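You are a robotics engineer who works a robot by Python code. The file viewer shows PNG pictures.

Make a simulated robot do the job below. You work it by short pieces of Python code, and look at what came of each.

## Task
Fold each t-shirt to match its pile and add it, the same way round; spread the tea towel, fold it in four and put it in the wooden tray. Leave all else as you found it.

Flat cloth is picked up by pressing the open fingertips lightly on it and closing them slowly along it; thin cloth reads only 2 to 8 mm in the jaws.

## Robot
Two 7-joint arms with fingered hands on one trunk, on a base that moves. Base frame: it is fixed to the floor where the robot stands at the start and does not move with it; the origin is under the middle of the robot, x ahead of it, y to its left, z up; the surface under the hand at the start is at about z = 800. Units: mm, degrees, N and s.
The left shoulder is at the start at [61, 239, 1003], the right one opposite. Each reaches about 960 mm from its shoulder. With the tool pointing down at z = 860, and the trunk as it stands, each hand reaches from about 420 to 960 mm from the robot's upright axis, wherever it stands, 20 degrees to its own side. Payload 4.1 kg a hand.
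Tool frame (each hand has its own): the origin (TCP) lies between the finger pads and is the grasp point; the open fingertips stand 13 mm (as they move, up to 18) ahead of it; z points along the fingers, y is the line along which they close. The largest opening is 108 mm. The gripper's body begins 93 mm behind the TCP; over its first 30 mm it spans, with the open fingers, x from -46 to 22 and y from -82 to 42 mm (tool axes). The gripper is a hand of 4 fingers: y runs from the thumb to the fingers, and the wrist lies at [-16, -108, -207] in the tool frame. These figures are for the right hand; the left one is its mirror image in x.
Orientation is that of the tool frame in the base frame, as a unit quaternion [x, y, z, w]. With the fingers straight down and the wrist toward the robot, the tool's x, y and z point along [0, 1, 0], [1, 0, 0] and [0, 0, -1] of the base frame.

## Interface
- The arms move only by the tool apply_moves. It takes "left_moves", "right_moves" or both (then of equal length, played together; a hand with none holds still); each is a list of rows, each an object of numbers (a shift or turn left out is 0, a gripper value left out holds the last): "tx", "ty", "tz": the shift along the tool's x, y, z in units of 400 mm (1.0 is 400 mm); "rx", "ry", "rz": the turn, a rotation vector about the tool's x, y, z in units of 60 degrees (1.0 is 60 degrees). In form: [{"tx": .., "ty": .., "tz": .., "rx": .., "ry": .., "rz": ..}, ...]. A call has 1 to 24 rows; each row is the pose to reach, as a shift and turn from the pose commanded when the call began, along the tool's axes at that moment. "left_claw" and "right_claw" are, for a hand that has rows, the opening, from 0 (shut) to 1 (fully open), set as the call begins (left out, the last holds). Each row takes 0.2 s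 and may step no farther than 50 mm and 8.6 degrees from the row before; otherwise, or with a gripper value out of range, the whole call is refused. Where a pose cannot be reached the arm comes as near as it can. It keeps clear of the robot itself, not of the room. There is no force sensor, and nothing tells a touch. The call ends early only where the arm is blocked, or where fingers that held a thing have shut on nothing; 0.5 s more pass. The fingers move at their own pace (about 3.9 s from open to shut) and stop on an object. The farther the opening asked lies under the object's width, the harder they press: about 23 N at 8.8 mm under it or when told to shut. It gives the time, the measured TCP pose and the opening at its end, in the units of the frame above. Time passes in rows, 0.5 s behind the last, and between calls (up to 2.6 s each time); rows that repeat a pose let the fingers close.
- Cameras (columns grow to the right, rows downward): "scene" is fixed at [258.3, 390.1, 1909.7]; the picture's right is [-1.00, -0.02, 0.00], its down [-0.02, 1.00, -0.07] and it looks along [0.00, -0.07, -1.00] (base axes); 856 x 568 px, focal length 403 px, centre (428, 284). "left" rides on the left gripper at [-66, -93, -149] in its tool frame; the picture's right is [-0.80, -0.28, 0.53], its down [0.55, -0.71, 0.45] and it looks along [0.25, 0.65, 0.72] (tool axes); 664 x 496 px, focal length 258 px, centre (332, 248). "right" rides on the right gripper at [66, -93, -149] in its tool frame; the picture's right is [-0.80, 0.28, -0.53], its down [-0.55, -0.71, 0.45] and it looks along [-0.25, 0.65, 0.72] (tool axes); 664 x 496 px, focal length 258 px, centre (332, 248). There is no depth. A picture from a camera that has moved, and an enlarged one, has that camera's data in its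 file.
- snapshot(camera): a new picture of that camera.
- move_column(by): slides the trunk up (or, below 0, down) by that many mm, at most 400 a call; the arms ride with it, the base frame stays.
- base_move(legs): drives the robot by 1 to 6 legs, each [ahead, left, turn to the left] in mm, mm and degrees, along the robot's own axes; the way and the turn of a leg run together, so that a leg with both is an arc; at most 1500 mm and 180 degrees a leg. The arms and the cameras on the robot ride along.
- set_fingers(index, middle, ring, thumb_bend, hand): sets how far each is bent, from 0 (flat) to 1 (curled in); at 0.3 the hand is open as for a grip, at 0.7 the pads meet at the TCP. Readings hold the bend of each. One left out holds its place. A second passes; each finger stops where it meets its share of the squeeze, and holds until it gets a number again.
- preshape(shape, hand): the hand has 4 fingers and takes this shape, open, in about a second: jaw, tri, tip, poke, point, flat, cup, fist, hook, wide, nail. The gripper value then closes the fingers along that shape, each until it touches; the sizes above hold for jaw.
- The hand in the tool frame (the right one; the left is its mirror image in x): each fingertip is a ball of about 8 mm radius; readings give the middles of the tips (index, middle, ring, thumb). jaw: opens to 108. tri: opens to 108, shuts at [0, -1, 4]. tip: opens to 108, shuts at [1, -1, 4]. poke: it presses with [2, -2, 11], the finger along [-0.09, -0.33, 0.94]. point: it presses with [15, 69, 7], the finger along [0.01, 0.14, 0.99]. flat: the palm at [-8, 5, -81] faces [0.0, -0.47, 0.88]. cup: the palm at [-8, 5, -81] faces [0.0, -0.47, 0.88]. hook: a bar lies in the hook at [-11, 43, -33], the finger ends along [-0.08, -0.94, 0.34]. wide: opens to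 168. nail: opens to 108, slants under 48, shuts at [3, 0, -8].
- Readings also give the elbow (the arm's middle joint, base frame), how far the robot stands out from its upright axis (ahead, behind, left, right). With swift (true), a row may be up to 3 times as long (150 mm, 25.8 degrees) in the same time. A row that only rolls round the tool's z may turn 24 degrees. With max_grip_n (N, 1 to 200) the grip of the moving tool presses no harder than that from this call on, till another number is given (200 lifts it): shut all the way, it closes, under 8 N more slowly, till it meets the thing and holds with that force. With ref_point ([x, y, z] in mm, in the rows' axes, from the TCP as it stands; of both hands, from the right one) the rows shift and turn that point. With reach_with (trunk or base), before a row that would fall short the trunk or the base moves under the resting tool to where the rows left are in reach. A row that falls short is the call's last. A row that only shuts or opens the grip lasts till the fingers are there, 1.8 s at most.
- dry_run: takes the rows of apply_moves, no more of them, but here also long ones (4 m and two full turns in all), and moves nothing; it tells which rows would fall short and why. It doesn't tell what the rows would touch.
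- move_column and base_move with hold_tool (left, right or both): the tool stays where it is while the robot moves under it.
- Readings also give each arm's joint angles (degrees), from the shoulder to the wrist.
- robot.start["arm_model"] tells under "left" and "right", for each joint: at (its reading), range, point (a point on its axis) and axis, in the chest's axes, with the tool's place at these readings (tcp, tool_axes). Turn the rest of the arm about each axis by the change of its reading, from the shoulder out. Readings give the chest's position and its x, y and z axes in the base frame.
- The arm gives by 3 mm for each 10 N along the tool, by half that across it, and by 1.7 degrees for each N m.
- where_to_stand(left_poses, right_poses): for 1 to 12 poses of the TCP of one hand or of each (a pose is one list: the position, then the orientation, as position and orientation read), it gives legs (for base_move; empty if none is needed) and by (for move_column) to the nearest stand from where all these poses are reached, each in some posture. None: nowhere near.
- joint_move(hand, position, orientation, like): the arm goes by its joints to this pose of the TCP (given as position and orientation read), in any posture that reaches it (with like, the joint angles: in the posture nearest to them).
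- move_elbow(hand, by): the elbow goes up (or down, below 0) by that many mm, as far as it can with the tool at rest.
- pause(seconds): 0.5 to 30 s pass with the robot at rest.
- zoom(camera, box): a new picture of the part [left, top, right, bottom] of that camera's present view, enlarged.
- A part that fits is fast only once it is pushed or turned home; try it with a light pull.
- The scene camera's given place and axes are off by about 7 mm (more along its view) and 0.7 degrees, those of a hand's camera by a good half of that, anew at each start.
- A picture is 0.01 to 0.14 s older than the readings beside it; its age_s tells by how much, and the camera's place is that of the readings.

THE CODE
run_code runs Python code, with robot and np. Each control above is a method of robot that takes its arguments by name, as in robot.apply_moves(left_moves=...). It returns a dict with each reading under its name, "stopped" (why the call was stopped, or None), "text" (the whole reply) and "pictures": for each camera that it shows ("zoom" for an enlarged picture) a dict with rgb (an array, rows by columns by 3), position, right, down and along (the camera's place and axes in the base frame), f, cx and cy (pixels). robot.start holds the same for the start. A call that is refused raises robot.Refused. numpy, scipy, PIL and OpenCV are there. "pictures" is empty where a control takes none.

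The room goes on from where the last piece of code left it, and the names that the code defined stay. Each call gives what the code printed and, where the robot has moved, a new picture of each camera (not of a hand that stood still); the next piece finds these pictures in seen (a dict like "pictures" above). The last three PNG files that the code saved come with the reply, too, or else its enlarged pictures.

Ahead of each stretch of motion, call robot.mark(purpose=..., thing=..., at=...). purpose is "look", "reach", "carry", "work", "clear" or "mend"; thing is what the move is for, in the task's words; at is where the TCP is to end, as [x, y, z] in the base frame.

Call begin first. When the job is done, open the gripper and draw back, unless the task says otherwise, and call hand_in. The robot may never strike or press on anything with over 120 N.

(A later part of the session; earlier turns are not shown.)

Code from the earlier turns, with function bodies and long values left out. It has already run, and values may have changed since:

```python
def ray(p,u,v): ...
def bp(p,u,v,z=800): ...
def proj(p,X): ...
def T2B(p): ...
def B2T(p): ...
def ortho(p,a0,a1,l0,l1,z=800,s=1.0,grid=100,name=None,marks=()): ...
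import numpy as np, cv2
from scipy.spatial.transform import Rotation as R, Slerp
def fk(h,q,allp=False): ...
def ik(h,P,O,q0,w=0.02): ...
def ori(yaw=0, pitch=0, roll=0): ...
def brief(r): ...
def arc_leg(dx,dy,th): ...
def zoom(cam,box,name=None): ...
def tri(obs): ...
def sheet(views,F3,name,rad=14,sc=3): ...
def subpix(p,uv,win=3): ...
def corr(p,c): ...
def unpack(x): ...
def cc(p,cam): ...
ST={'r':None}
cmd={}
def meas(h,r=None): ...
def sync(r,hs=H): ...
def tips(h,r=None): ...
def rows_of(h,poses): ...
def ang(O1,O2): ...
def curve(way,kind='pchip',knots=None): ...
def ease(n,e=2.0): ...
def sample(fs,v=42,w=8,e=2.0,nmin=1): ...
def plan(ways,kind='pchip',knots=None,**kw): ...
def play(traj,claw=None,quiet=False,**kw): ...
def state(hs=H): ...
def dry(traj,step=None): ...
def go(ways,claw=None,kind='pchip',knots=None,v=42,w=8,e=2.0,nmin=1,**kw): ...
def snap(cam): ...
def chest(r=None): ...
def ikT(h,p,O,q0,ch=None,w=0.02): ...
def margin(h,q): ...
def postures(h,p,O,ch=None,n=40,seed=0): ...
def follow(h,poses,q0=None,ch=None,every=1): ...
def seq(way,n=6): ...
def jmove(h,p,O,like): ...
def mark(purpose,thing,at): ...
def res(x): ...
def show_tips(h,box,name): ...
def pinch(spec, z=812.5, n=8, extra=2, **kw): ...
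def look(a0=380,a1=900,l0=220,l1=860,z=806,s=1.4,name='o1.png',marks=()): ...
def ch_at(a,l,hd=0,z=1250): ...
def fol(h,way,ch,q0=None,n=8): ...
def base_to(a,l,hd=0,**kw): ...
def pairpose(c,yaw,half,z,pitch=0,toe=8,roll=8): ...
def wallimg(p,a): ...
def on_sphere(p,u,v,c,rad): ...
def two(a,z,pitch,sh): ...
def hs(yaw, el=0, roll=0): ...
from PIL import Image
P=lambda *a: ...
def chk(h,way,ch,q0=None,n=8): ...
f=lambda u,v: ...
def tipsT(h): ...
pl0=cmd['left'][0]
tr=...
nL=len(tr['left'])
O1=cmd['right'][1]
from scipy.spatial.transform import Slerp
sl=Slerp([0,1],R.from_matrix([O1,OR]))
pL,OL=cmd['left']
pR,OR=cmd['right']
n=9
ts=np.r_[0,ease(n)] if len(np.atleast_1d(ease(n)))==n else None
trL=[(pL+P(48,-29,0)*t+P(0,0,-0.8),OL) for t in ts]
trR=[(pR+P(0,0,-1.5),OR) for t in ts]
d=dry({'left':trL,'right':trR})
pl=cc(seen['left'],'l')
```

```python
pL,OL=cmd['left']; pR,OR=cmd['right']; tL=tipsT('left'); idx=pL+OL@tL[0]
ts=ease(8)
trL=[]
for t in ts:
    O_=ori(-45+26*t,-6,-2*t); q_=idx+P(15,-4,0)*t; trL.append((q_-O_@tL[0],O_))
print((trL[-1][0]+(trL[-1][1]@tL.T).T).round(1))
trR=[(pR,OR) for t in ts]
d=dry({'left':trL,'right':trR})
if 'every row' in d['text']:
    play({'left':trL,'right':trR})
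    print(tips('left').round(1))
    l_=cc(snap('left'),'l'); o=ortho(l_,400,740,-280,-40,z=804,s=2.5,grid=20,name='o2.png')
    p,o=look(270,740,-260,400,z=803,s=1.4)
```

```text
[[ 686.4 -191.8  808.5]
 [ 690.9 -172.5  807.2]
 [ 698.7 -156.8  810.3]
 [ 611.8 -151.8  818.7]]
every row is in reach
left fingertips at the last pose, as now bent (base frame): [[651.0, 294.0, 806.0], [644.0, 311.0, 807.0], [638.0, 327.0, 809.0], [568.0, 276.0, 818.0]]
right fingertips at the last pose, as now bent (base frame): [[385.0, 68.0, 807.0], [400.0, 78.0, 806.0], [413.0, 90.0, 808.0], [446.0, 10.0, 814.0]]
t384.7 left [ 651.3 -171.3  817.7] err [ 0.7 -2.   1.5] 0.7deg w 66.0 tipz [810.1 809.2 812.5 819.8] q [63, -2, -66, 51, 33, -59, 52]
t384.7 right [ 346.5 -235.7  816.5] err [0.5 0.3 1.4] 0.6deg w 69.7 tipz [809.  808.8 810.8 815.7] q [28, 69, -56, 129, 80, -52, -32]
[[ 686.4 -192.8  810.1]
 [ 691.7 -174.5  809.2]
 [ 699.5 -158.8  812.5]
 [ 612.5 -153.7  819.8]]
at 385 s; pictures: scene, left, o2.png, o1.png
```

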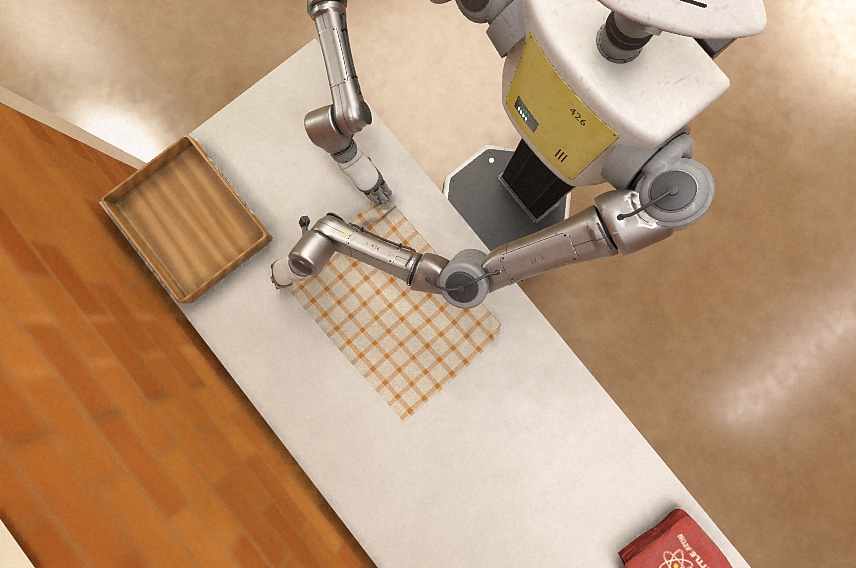

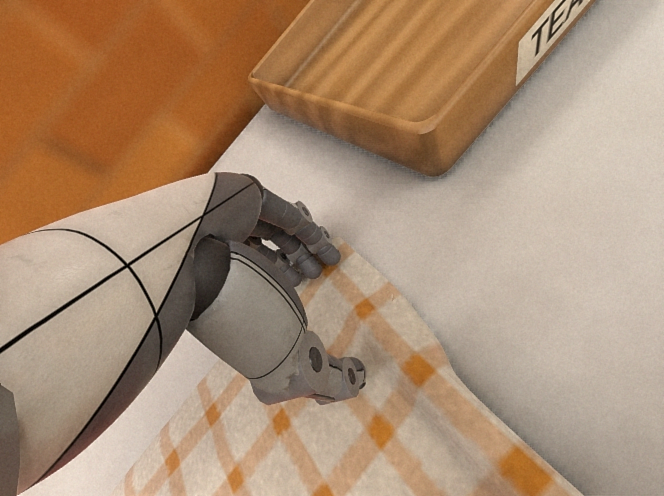

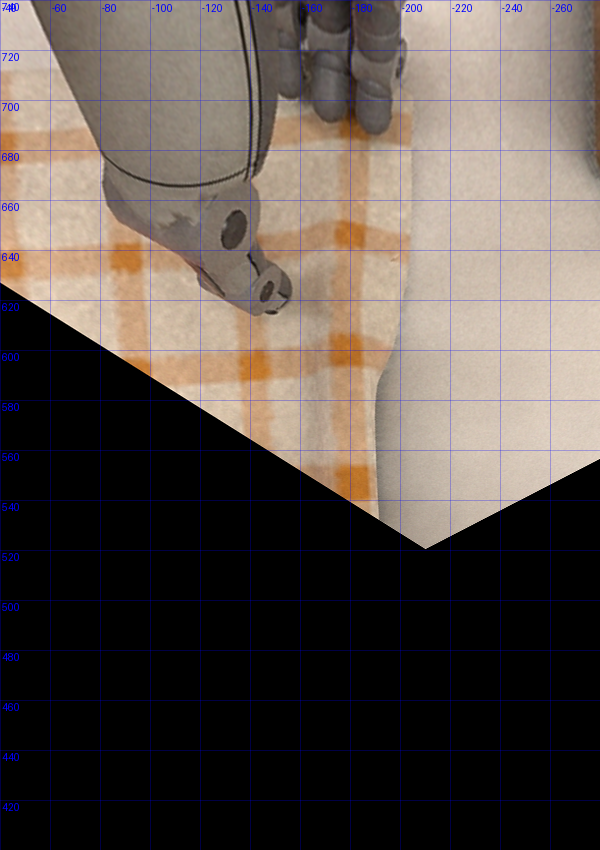

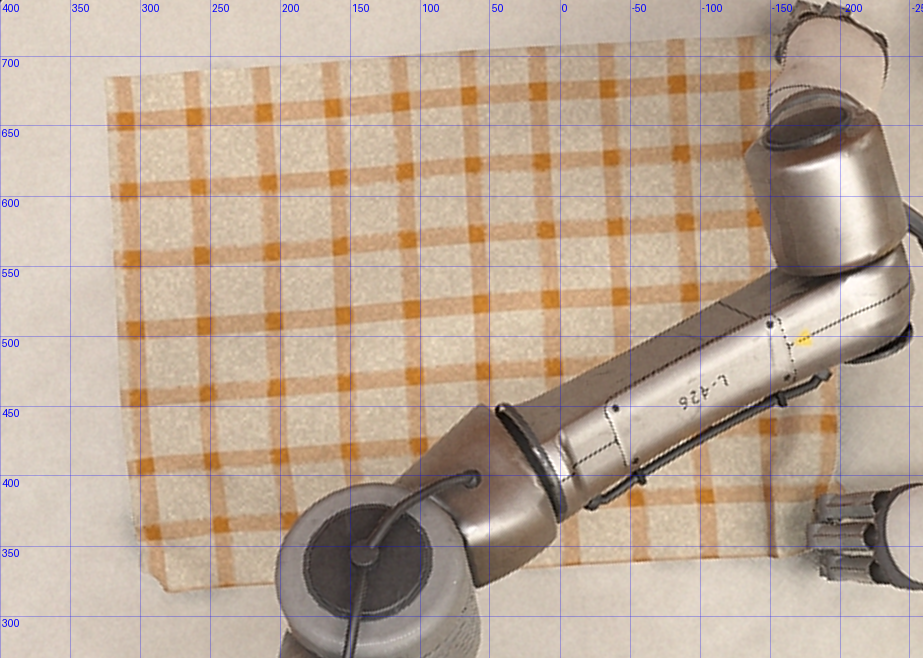

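```python
za=cc(zoom('left',[330,230,630,496],'z1.png'),'l'); zb=zoom('scene',[340,180,420,250],'z2.png'); r_=snap('right'); zc=zoom('right',[300,130,480,300],'z3.png')
```

```text
at 385 s; pictures: z1.png, z2.png, z3.png
```

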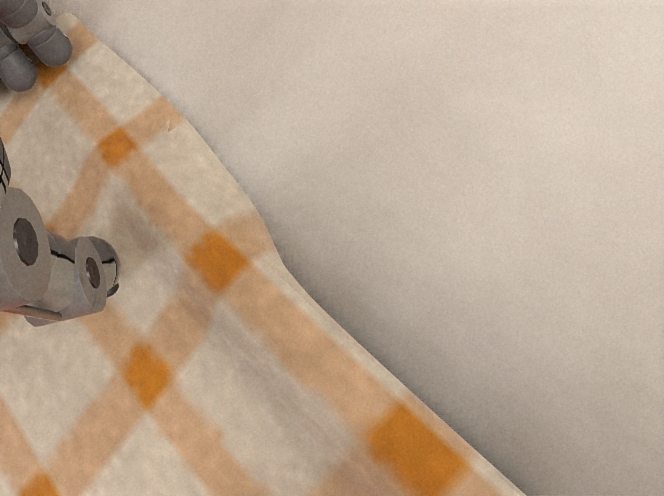

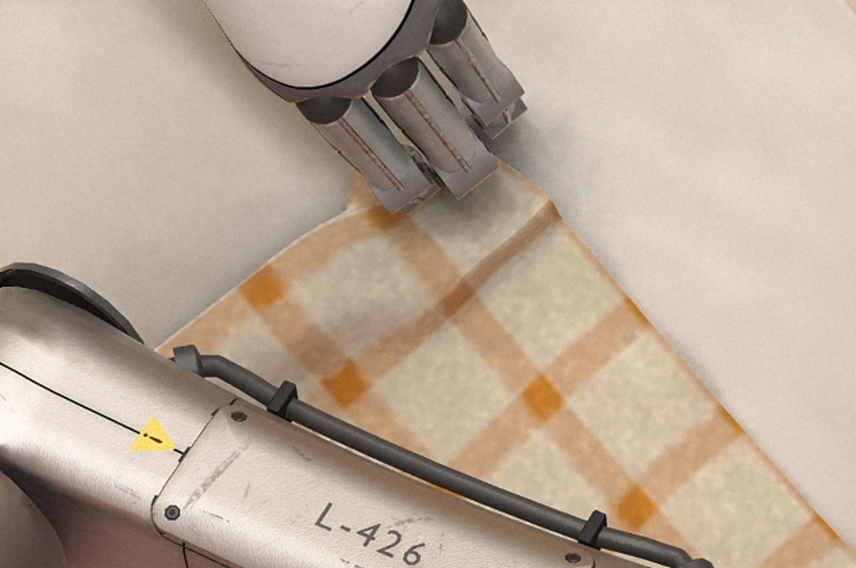

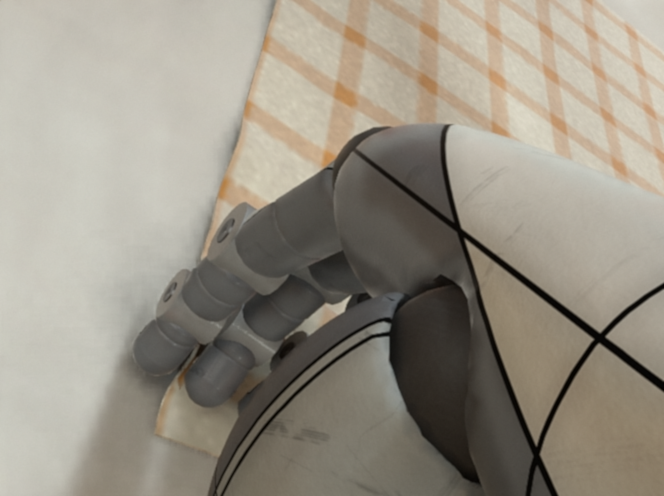

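```python
pL,OL=cmd['left']; pR,OR=cmd['right']
ts=ease(6)
trL=[(pL+P(5,-28,0)*t,OL) for t in ts]; trR=[(pR+P(0,-22,0)*t,OR) for t in ts]
d=dry({'left':trL,'right':trR})
if 'every row' in d['text']:
    play({'left':trL,'right':trR})
    print(tips('left').round(1))
    za=cc(zoom('left',[330,230,630,496],'z1.png'),'l'); zb=zoom('scene',[330,170,420,250],'z2.png')
    p,o=look(270,740,-280,380,z=803,s=1.4)
```

```text
every row is in reach
left fingertips at the last pose, as now bent (base frame): [[672.0, 274.0, 807.0], [665.0, 292.0, 807.0], [660.0, 309.0, 809.0], [590.0, 257.0, 817.0]]
right fingertips at the last pose, as now bent (base frame): [[399.0, 52.0, 807.0], [413.0, 63.0, 807.0], [427.0, 73.0, 808.0], [460.0, -7.0, 814.0]]
t386.4 left [ 657.8 -198.7  818.5] err [ 2.3 -1.4  2.3] 0.7deg w 66.8 tipz [810.8 809.4 813.3 820.6] q [71, -6, -78, 43, 46, -52, 56]
t386.4 right [ 347.1 -256.9  816.8] err [1.1 1.1 1.7] 0.7deg w 69.4 tipz [809.3 810.2 811.8 816. ] q [27, 72, -55, 128, 84, -51, -36]
[[ 695.  -221.1  810.8]
 [ 699.7 -202.   809.4]
 [ 706.  -186.2  813.3]
 [ 619.  -181.3  820.6]]
at 386 s; pictures: scene, right, left, z1.png, z2.png, o1.png
```

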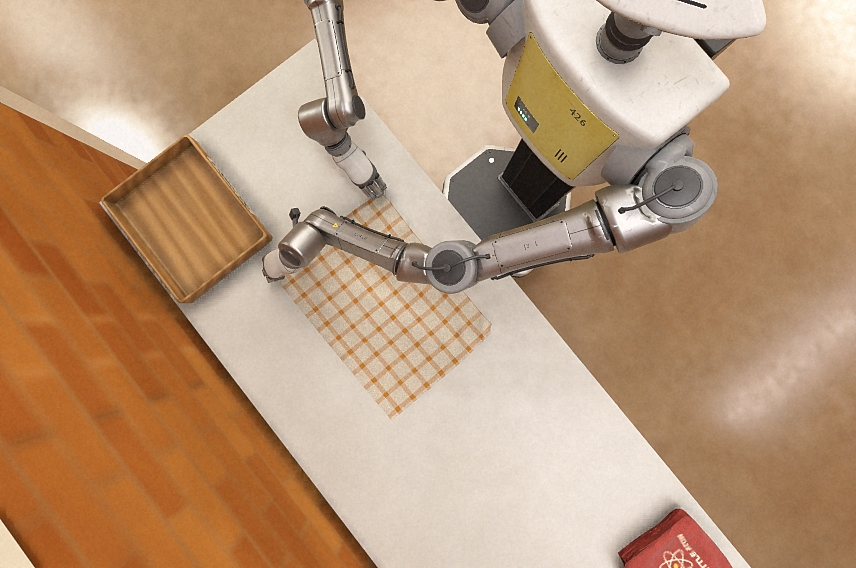

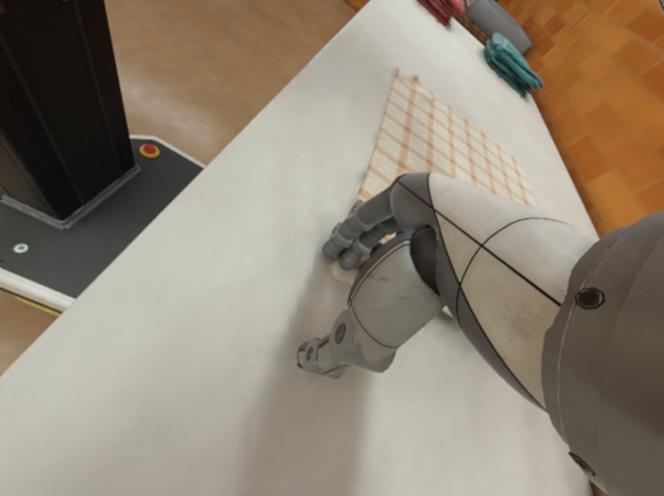

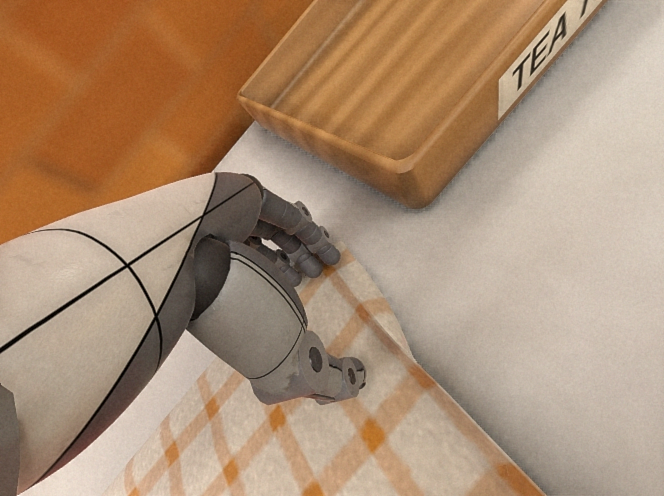

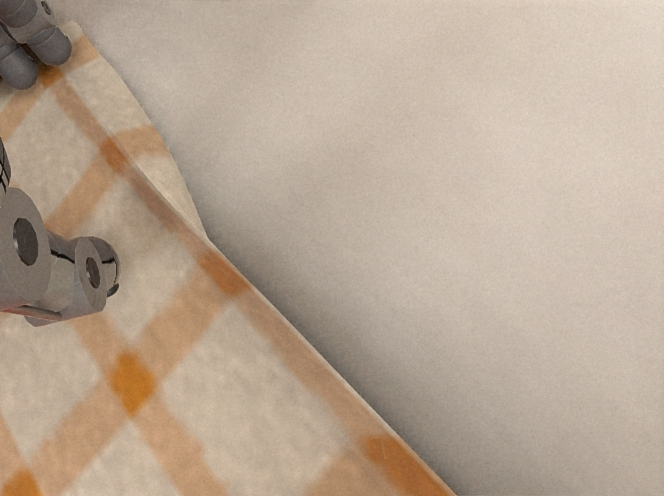

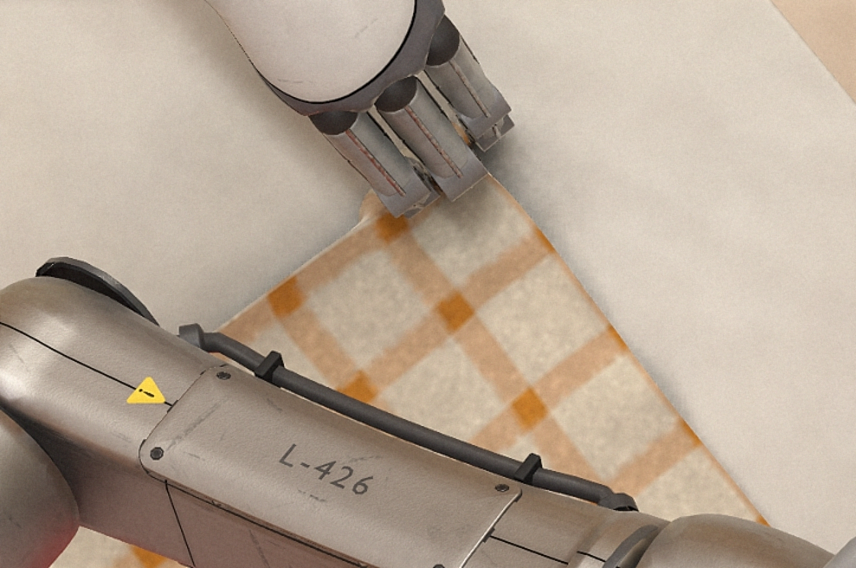

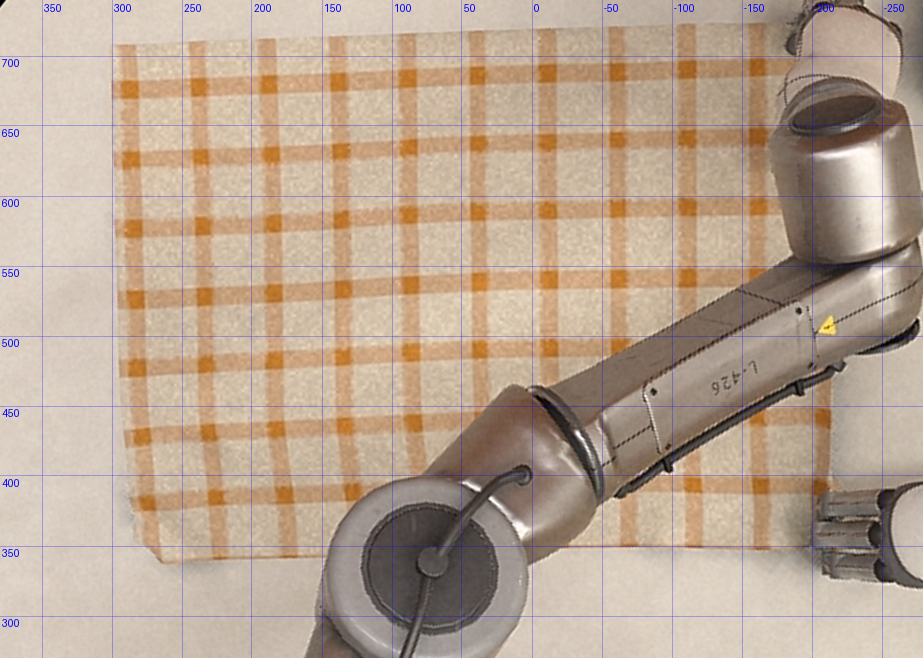

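```python
ch=chest(); print(ch[0])
def chk2(h,way,ch,q0=None,n=8):
    q=np.array(q0 if q0 is not None else ST['r'][h+'_joint angles'],float); c,C=ch
    for i in range(len(way)-1):
        worst=0;mm=99
        for p,O in seq(way[i:i+2],n):
            q,e=ikT(h,p,O,q,ch,w=0.05); worst=max(worst,e); mg=margin(h,q); mm=min(mm,mg.min()); el=C@fk(h,q,True)[2][3]+c
        print('   ',h,p.round(),q.round().astype(int).tolist(),'e%.0f m%.0f j%d'%(worst,mm,mg.argmin()+1),el.round())
    return q
for name,l0,l1,pL_,pR_ in [('drag left',-30,195,30,-25),('drag right',170,-55,-25,30)]:
    print(name)
    chk2('left',[cmd['left'],(P(690,38,811),ori(-88,1)),(P(690,l0,1060),ori(-88,0)),(P(690,l1,828),ori(-88,pL_))],ch)
    chk2('right',[cmd['right'],(P(371,32,811),ori(92,1)),(P(371,l0,1060),ori(90,0)),(P(371,l1,828),ori(90,pR_))],ch)
```

```text
[ -61.04743753   -5.62675494 1247.6       ]
drag left
    left [690.  38. 811.] [68, 14, -56, 32, 101, -64, -73] e0 m25 j4 [ 384.  222. 1126.]
    left [ 690.  -30. 1060.] [83, 24, -56, 57, 102, -73, -43] e0 m40 j6 [ 408.  255. 1242.]
    left [690. 195. 828.] [59, 22, -5, 21, 91, -88, -101] e25 m19 j4 [ 365.  312. 1105.]
    right [371.  32. 811.] [38, 32, -65, 119, 54, -61, -10] e0 m15 j4 [ 263. -397.  995.]
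    right [ 371.  -30. 1060.] [56, 47, -45, 139, 82, -75, 6] e0 m5 j4 [ 327. -453. 1141.]
    right [371. 195. 828.] [63, 1, -79, 90, 58, -79, 10] e0 m8 j2 [ 350. -157. 1070.]
drag right
    left [690.  38. 811.] [68, 14, -56, 32, 101, -64, -73] e0 m25 j4 [ 384.  222. 1126.]
    left [ 690.  170. 1060.] [75, 42, -52, 63, 108, -80, -55] e0 m35 j6 [ 376.  383. 1238.]
    left [690. -55. 828.] [79, -4, -74, 21, 90, -66, -53] e25 m19 j4 [ 369.   90. 1161.]
    right [371.  32. 811.] [38, 32, -65, 119, 54, -61, -10] e0 m15 j4 [ 263. -397.  995.]
    right [ 371.  170. 1060.] [66, 15, -54, 120, 66, -81, 16] e0 m20 j4 [ 383. -246. 1115.]
    right [371. -55. 828.] [18, 46, -43, 120, 93, -44, -52] e0 m14 j4 [ 147. -496.  988.]
at 386 s; pictures: none, as the robot has not moved
```

```python
c0=chest()[0]
for dz in (-60,):
    ch=(c0+P(0,0,dz),chest()[1])
    for name,l0,l1,pL_,pR_ in [('drag left',-25,200,30,-25),('drag right',200,-25,-25,32)]:
        print(name,dz)
        chk2('left',[cmd['left'],(P(690,38,811),ori(-88,1)),(P(680,l0,1060),ori(-88,0,5)),(P(680,l1,828),ori(-88,pL_,8))],ch)
        chk2('right',[cmd['right'],(P(371,32,811),ori(92,1)),(P(361,l0,1060),ori(90,0)),(P(361,l1,828),ori(90,pR_))],ch)
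print(robot.start['arm_model']['left'] if False else [ (j['range']) for j in robot.start['arm_model']['left']['joints']] if 'joints' in robot.start['arm_model']['left'] else robot.start['arm_model']['left'].keys())
```

```text
drag left -60
    left [690.  38. 811.] [68, 22, -57, 49, 100, -65, -61] e0 m29 j2 [ 388.  272. 1083.]
    left [ 680.  -25. 1060.] [84, 30, -55, 68, 100, -72, -37] e0 m43 j6 [ 405.  289. 1207.]
    left [680. 200. 828.] [52, 36, -32, 49, 120, -73, -91] e0 m42 j6 [ 327.  398. 1034.]
    right [371.  32. 811.] [43, 35, -64, 125, 58, -64, -4] e0 m9 j4 [ 290. -403.  967.]
    right [ 361.  -25. 1060.] [64, 48, -41, 140, 90, -76, 11] e0 m4 j4 [ 345. -447. 1130.]
    right [361. 200. 828.] [71, 3, -77, 96, 65, -81, 15] e0 m6 j2 [ 373. -154. 1057.]
drag right -60
    left [690.  38. 811.] [68, 22, -57, 49, 100, -65, -61] e0 m29 j2 [ 388.  272. 1083.]
    left [ 680.  200. 1060.] [76, 49, -50, 72, 109, -80, -53] e0 m35 j6 [ 357.  422. 1203.]
    left [680. -25. 828.] [77, 12, -74, 53, 81, -68, -38] e0 m35 j2 [ 398.  193. 1116.]
    right [371.  32. 811.] [43, 35, -64, 125, 58, -64, -4] e0 m9 j4 [ 290. -403.  967.]
    right [ 361.  200. 1060.] [75, 13, -52, 117, 72, -81, 20] e0 m17 j4 [ 401. -214. 1113.]
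    right [361. -25. 828.] [22, 47, -45, 128, 87, -40, -40] e0 m10 j4 [ 167. -499.  942.]
dict_keys(['at', 'range', 'point', 'axis', 'slides', 'tcp', 'tool_axes'])
at 386 s; pictures: none, as the robot has not moved
```

```python
mark('reach','tea towel',(690,38,811))
pL,OL=cmd['left']; pR,OR=cmd['right']
tr=plan({'left':[(pL+P(-2,3,28),OL),(P(675,-60,895),ori(-58,-2)),(P(690,38,908),ori(-88,1))],
         'right':[(pR+P(0,0,26),OR),(P(358,-150,890),ori(90,-2,2)),(P(371,32,908),ori(92,1))]},v=32,w=7)
d=dry(tr); print(len(tr['left']))
if 'every row' in d['text']:
    play(tr,claw={'left':66,'right':66})
    r=robot.move_column(by=-60); sync(r); print(r['stopped']); state(); print(chest()[0])
    p,o=look(270,780,-280,380,z=803,s=1.4)
    l_=cc(snap('left'),'l'); r_=cc(snap('right'),'r')
    Image.fromarray(l_['rgb']).save('l.png');Image.fromarray(r_['rgb']).save('r.png')
```

```text
every row is in reach
left fingertips at the last pose, as now bent (base frame): [[528.0, 434.0, 904.0], [542.0, 447.0, 903.0], [555.0, 458.0, 907.0], [482.0, 505.0, 905.0]]
right fingertips at the last pose, as now bent (base frame): [[231.0, 289.0, 903.0], [245.0, 300.0, 904.0], [257.0, 312.0, 908.0], [296.0, 234.0, 904.0]]
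15
t389.9 left [690.9  37.4 906.7] err [ 0.9 -0.6 -1.3] 0.3deg w 65.0 tipz [903.6 903.8 907.  902.8] q [72, 27, -63, 56, 106, -63, -56]
t389.9 right [371.8  32.7 907.6] err [ 0.8  0.7 -0.4] 0.4deg w 66.3 tipz [903.3 904.6 908.1 904.5] q [47, 36, -62, 129, 60, -66, 0]
None
t391.2 left [690.9  37.  848.1] err [0. 0. 0.] 0.0deg w 65.0 tipz [844.9 845.  848.2 844.4] q [73, 27, -65, 56, 107, -62, -56]
t391.2 right [371.6  32.5 848.2] err [0. 0. 0.] 0.0deg w 66.3 tipz [844.  845.4 848.9 845. ] q [46, 36, -62, 129, 60, -66, 0]
[ -58.73014929   -3.78279854 1188.5       ]
at 391 s; pictures: scene, right, left, o1.png, l.png, r.png
```

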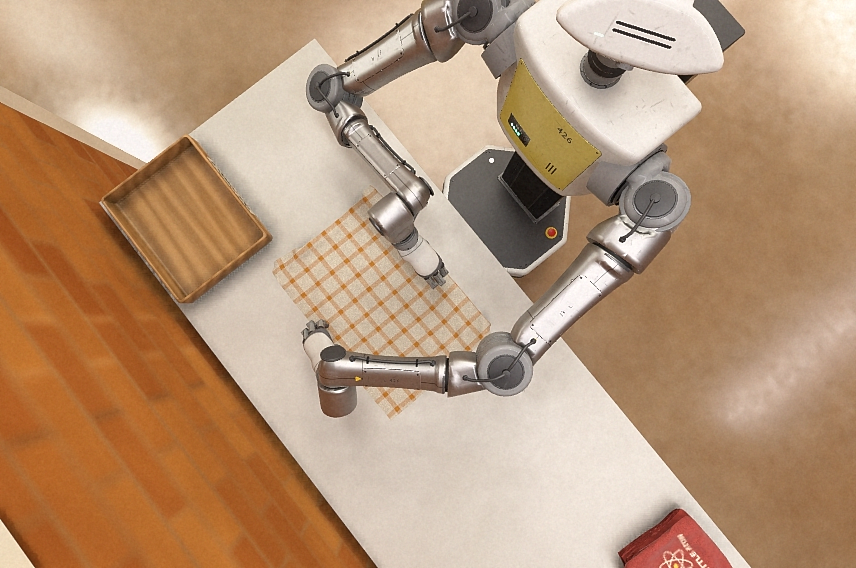

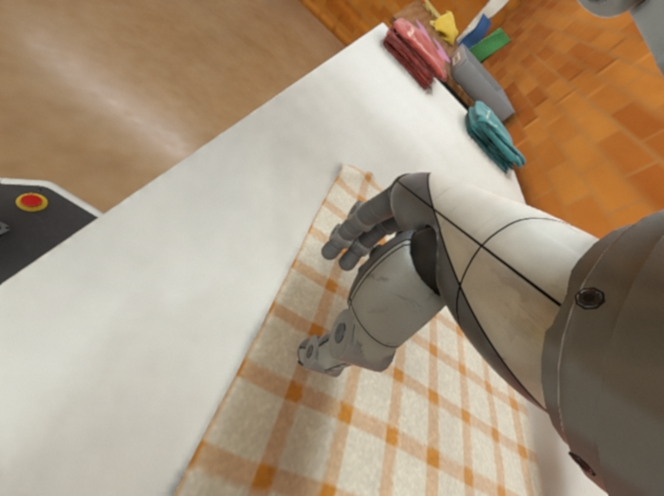

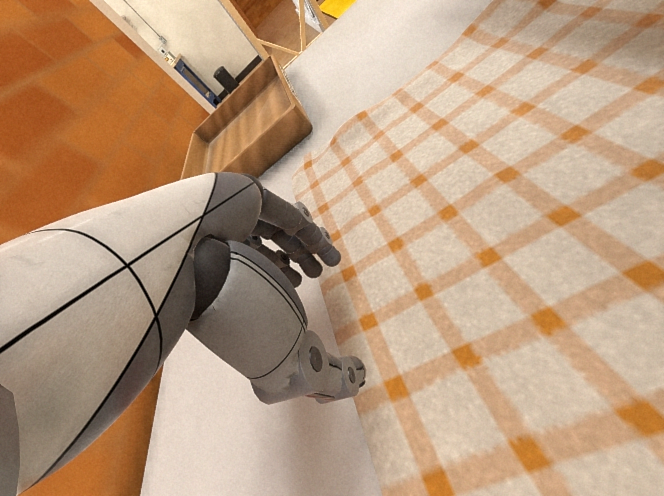

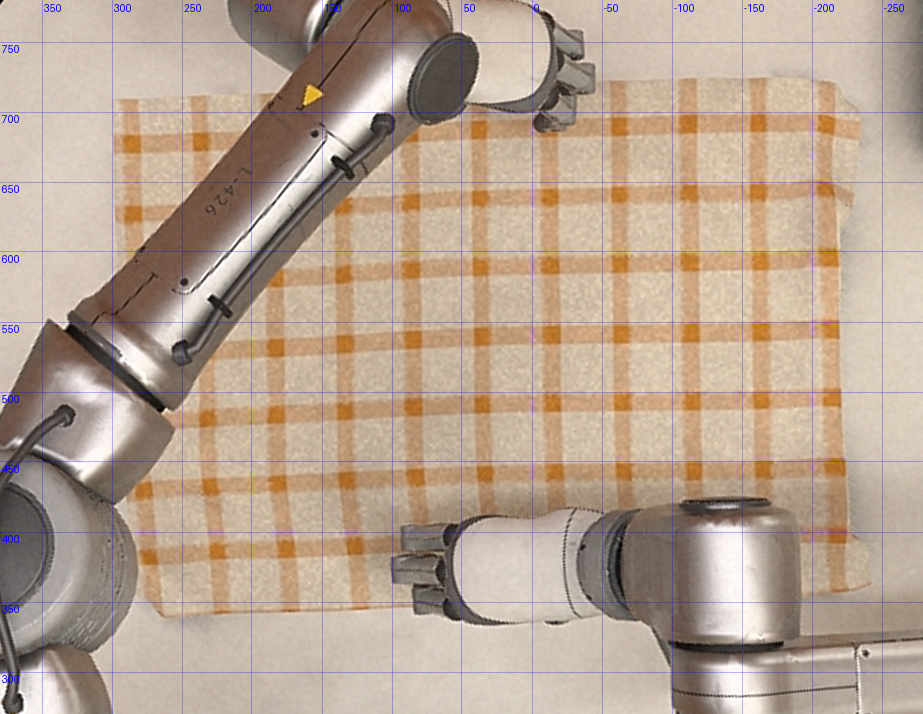

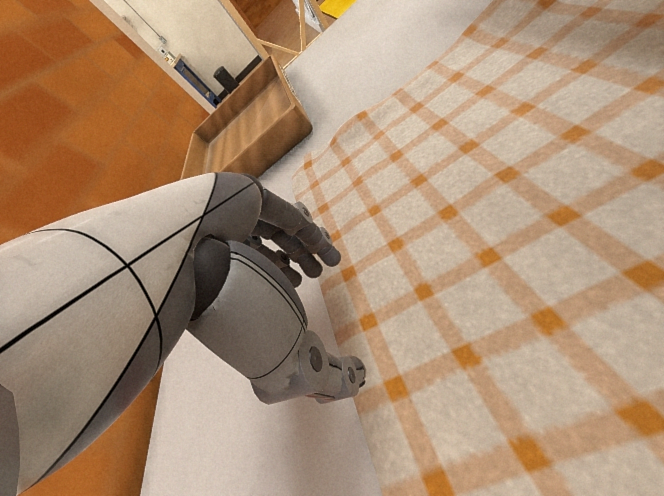

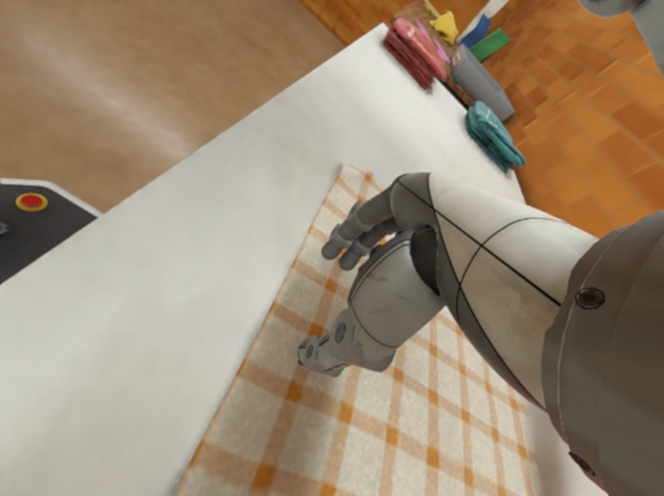

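```python
o=ortho(l_,600,760,-100,160,z=802.5,s=3,grid=20,name='o1.png'); o=ortho(r_,300,460,-100,160,z=802.5,s=3,grid=20,name='o2.png')
print(tips('left').round(1)); print(tips('right').round(1))
```

```text
[[683.1  -3.5 844.9]
 [700.8  -3.8 845. ]
 [720.1  -2.4 848.2]
 [693.5  78.3 844.4]]
[[362.   73.1 844. ]
 [380.2  73.6 845.4]
 [398.3  74.7 848.9]
 [377.   -8.  845. ]]
at 391 s; pictures: o1.png, o2.png
```

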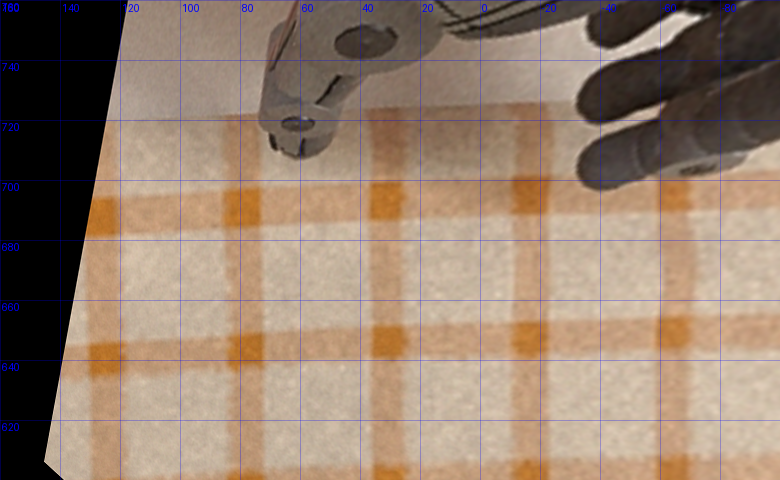

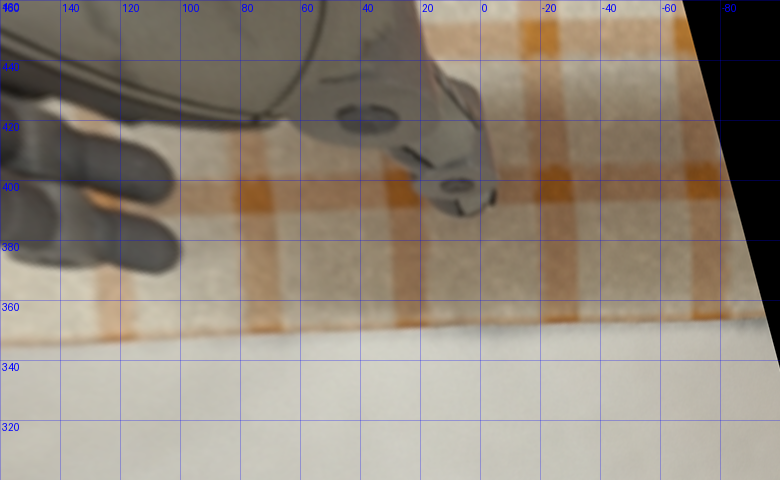

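```python
OL=ori(-88,0.5); OR=ori(92,1)
gL=P(694,31.5,810.8); gR=P(374,24,810.8)
go({'left':[(gL+P(0,0,14),OL),(gL,OL)],'right':[(gR+P(0,0,14),OR),(gR,OR)]},v=10)
print(tips('left').round(1)); print(tips('right').round(1))
play({'left':[(gL,OL)]*5,'right':[(gR,OR)]*5},claw={'left':32,'right':32})
za=cc(zoom('left',[250,190,450,400],'z1.png'),'l'); zc=cc(zoom('right',[220,190,420,400],'z2.png'),'r')
p,o=look(270,780,-280,380,z=803,s=1.4)
```

```text
t393.0 left [694.   31.1 813.2] err [-0.  -0.4  2.4] 0.4deg w 65.0 tipz [809.6 809.8 813.1 811.4] q [71, 22, -64, 48, 106, -62, -61]
t393.0 right [373.7  24.6 813. ] err [-0.3  0.6  2.2] 0.3deg w 66.0 tipz [808.8 810.2 813.7 809.8] q [44, 36, -64, 126, 59, -63, -5]
[[685.9  -9.3 809.6]
 [703.6  -9.8 809.8]
 [722.9  -8.6 813.1]
 [696.5  71.8 811.4]]
[[363.7  65.1 808.8]
 [381.9  65.7 810.2]
 [400.   66.9 813.7]
 [379.4 -15.9 809.8]]
t395.5 left [694.1  31.2 813.2] err [ 0.1 -0.3  2.4] 0.3deg w 20.3 tipz [809.  809.1 812.1 809.8] q [72, 22, -64, 47, 106, -63, -61]
t395.5 right [373.5  24.4 812.6] err [-0.5  0.4  1.8] 0.6deg w 17.7 tipz [809.3 808.8 812.4 810.2] q [43, 37, -64, 126, 59, -63, -5]
at 395 s; pictures: scene, right, left, z1.png, z2.png, o1.png
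```

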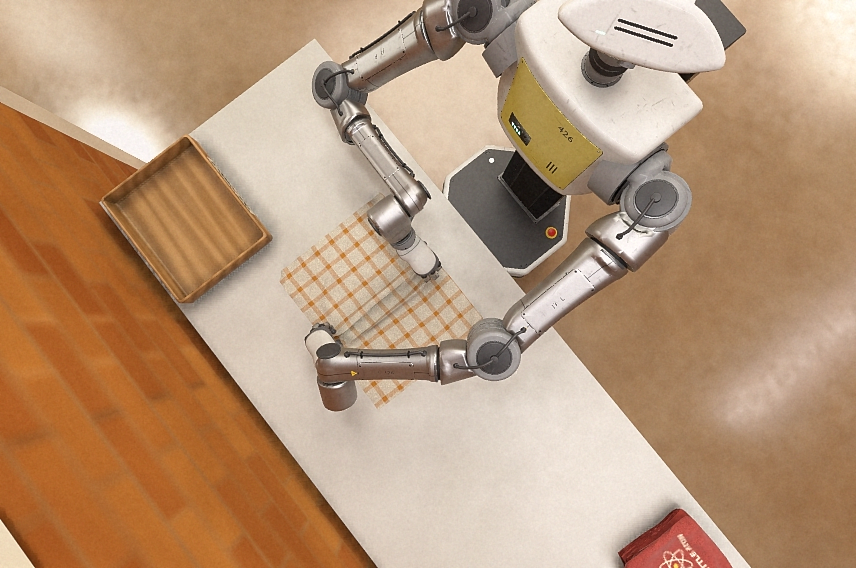

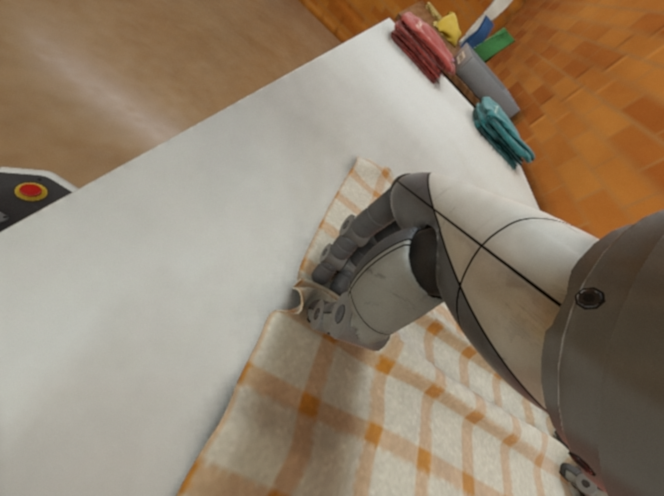

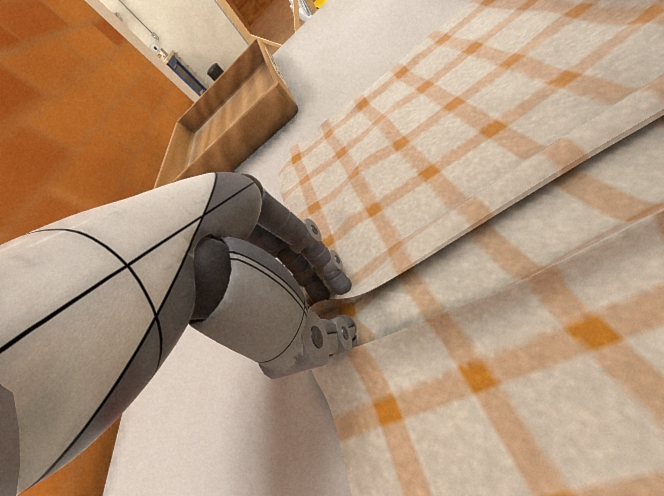

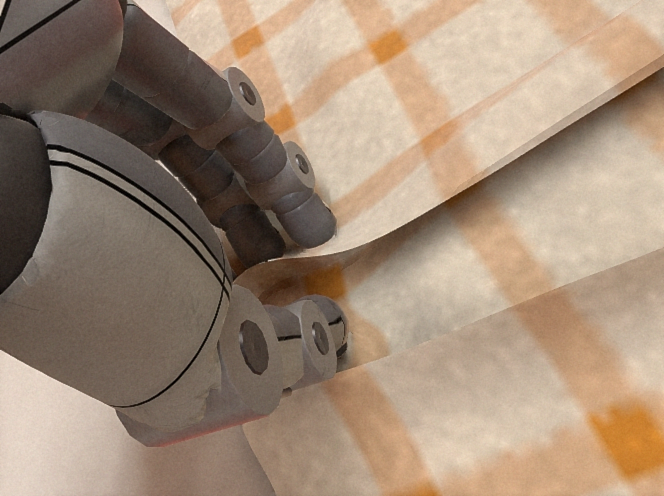

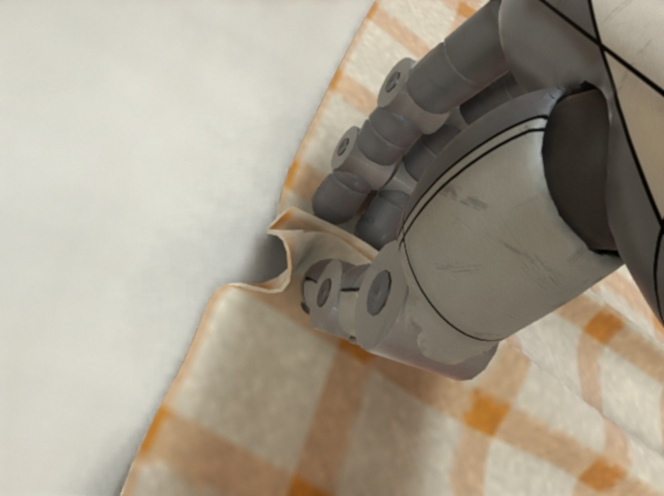

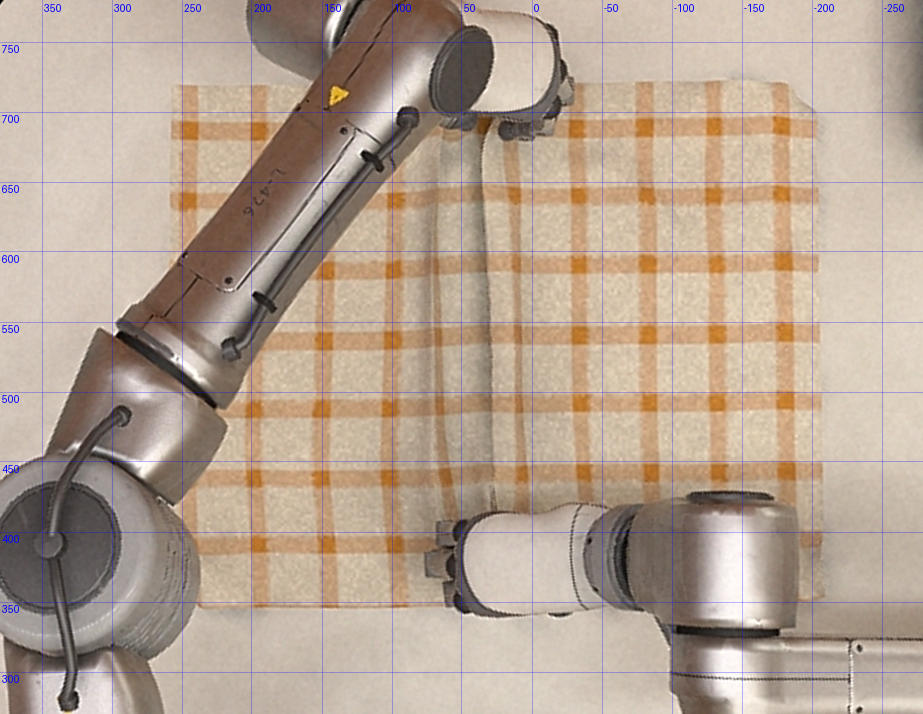

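```python
mark('mend','tea towel',(694,37,811))
trL=[(gL+P(0,0,z),OL) for z in (8,22,34,38)]+[(gL+P(0,dl,38),OL) for dl in (2,4,5.5,5.5)]
trR=[(gR+P(0,0,0.6),OR)]*len(trL)
play({'left':trL,'right':trR},claw={'left':66,'right':0})
za=cc(zoom('left',[280,200,520,440],'z1.png'),'l'); zc=cc(zoom('right',[220,190,420,400],'z2.png'),'r')
p,o=look(560,780,-120,180,z=803,s=3)
```

```text
t397.6 left [694.   37.5 847.5] err [-0.   0.5 -1.3] 0.3deg w 64.0 tipz [843.2 843.4 848.  844.1] q [72, 25, -63, 53, 105, -64, -57]
t397.6 right [373.7  24.4 812.5] err [-0.3  0.4  1.1] 0.6deg w 5.7 tipz [809.1 808.8 811.6 811.4] q [43, 37, -64, 126, 59, -63, -5]
at 398 s; pictures: scene, right, left, z1.png, z2.png, o1.png
```

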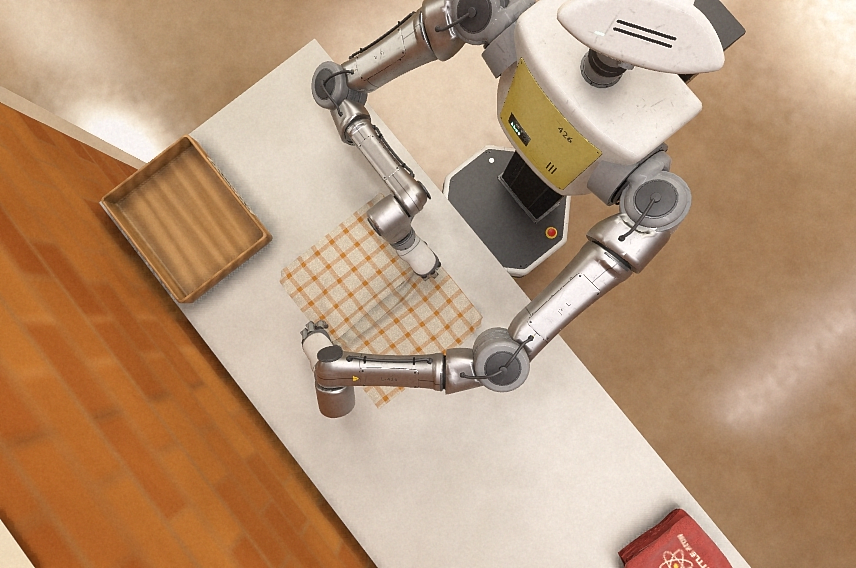

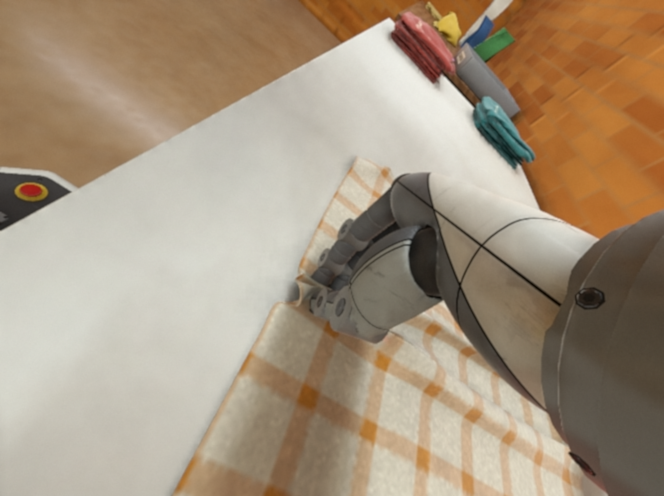

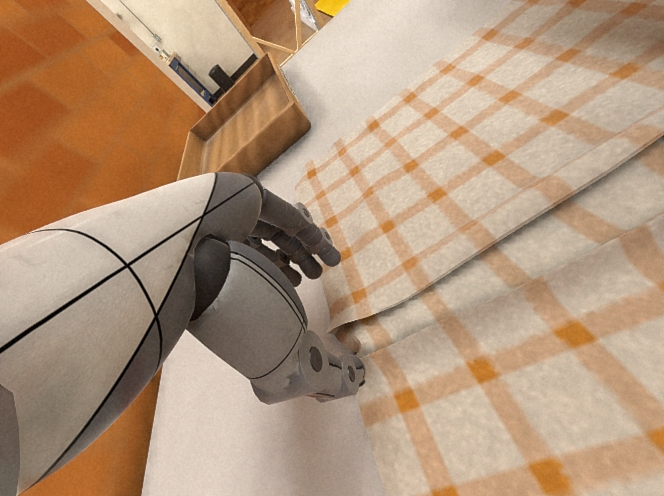

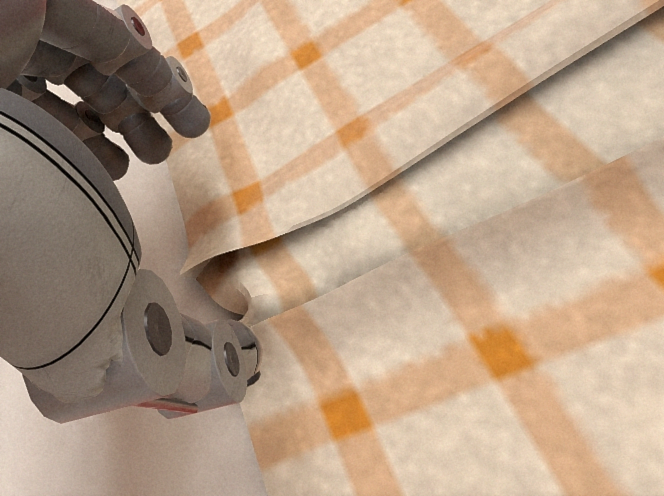

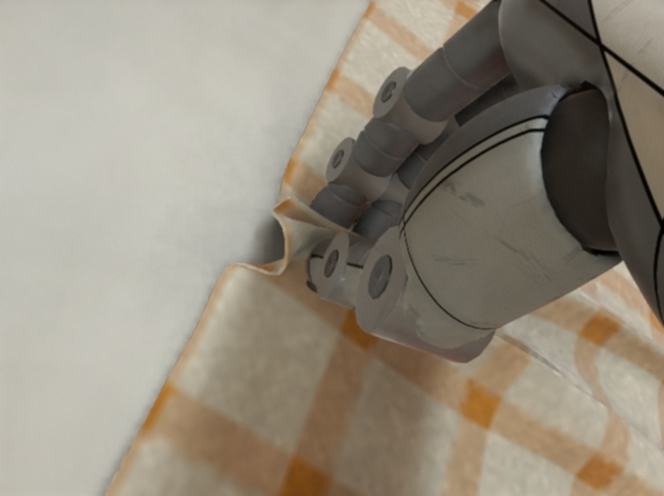

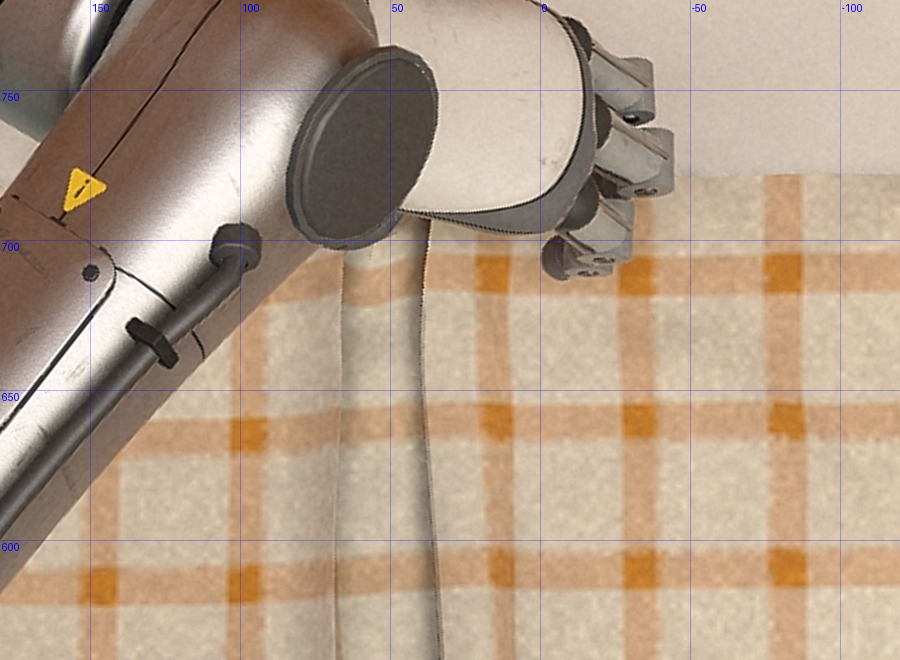

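```python
for nm,u,v in [('4th',347,413),('7th',245,198),('8th',218,112)]:
    print(nm,B2T(bp(za,u,v,803)).round(1))
print(tipsT('left').round(1))
```

```text
4th [686.7  95.8 803. ]
7th [693.1  13.5 803. ]
8th [690.6 -32.8 803. ]
[[ -9.1  40.4   4.6]
 [  9.4  40.5   4.4]
 [ 27.   41.1  -0.2]
 [  4.1 -40.8   3.1]]
at 398 s; pictures: none, as the robot has not moved
```

```python
tL=tipsT('left'); O2=ori(-88,15)
def by_thumb(x,O_): return (x-O_@tL[3],O_)
x0=P(694,99,808.3)
tr=plan({'left':[by_thumb(x0+P(0,-3,22),ori(-88,11)),by_thumb(x0,O2)]},v=10,w=4)
tr['left']+= [by_thumb(x0+P(0,45,0)*t,O2) for t in np.r_[0,ease(6)]]
d=dry(tr)
if 'every row' in d['text']:
    play(tr); print(tips('left').round(1))
    za=cc(zoom('left',[280,150,560,440],'z1.png'),'l')
    p,o=look(270,780,-280,380,z=803,s=1.4)
```

```text
every row is in reach
left fingertips at the last pose, as now bent (base frame): [[484.0, 487.0, 827.0], [497.0, 501.0, 828.0], [510.0, 512.0, 832.0], [441.0, 556.0, 808.0]]
t400.9 left [691.5 104.3 824.1] err [ 0.2 -1.   2.2] 0.3deg w 67.1 tipz [830.  830.3 834.9 810.5] q [64, 30, -52, 48, 115, -67, -75]
[[683.5  63.8 830. ]
 [702.   64.3 830.3]
 [719.6  65.4 834.9]
 [694.  143.5 810.5]]
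at 401 s; pictures: scene, left, z1.png, o1.png
```

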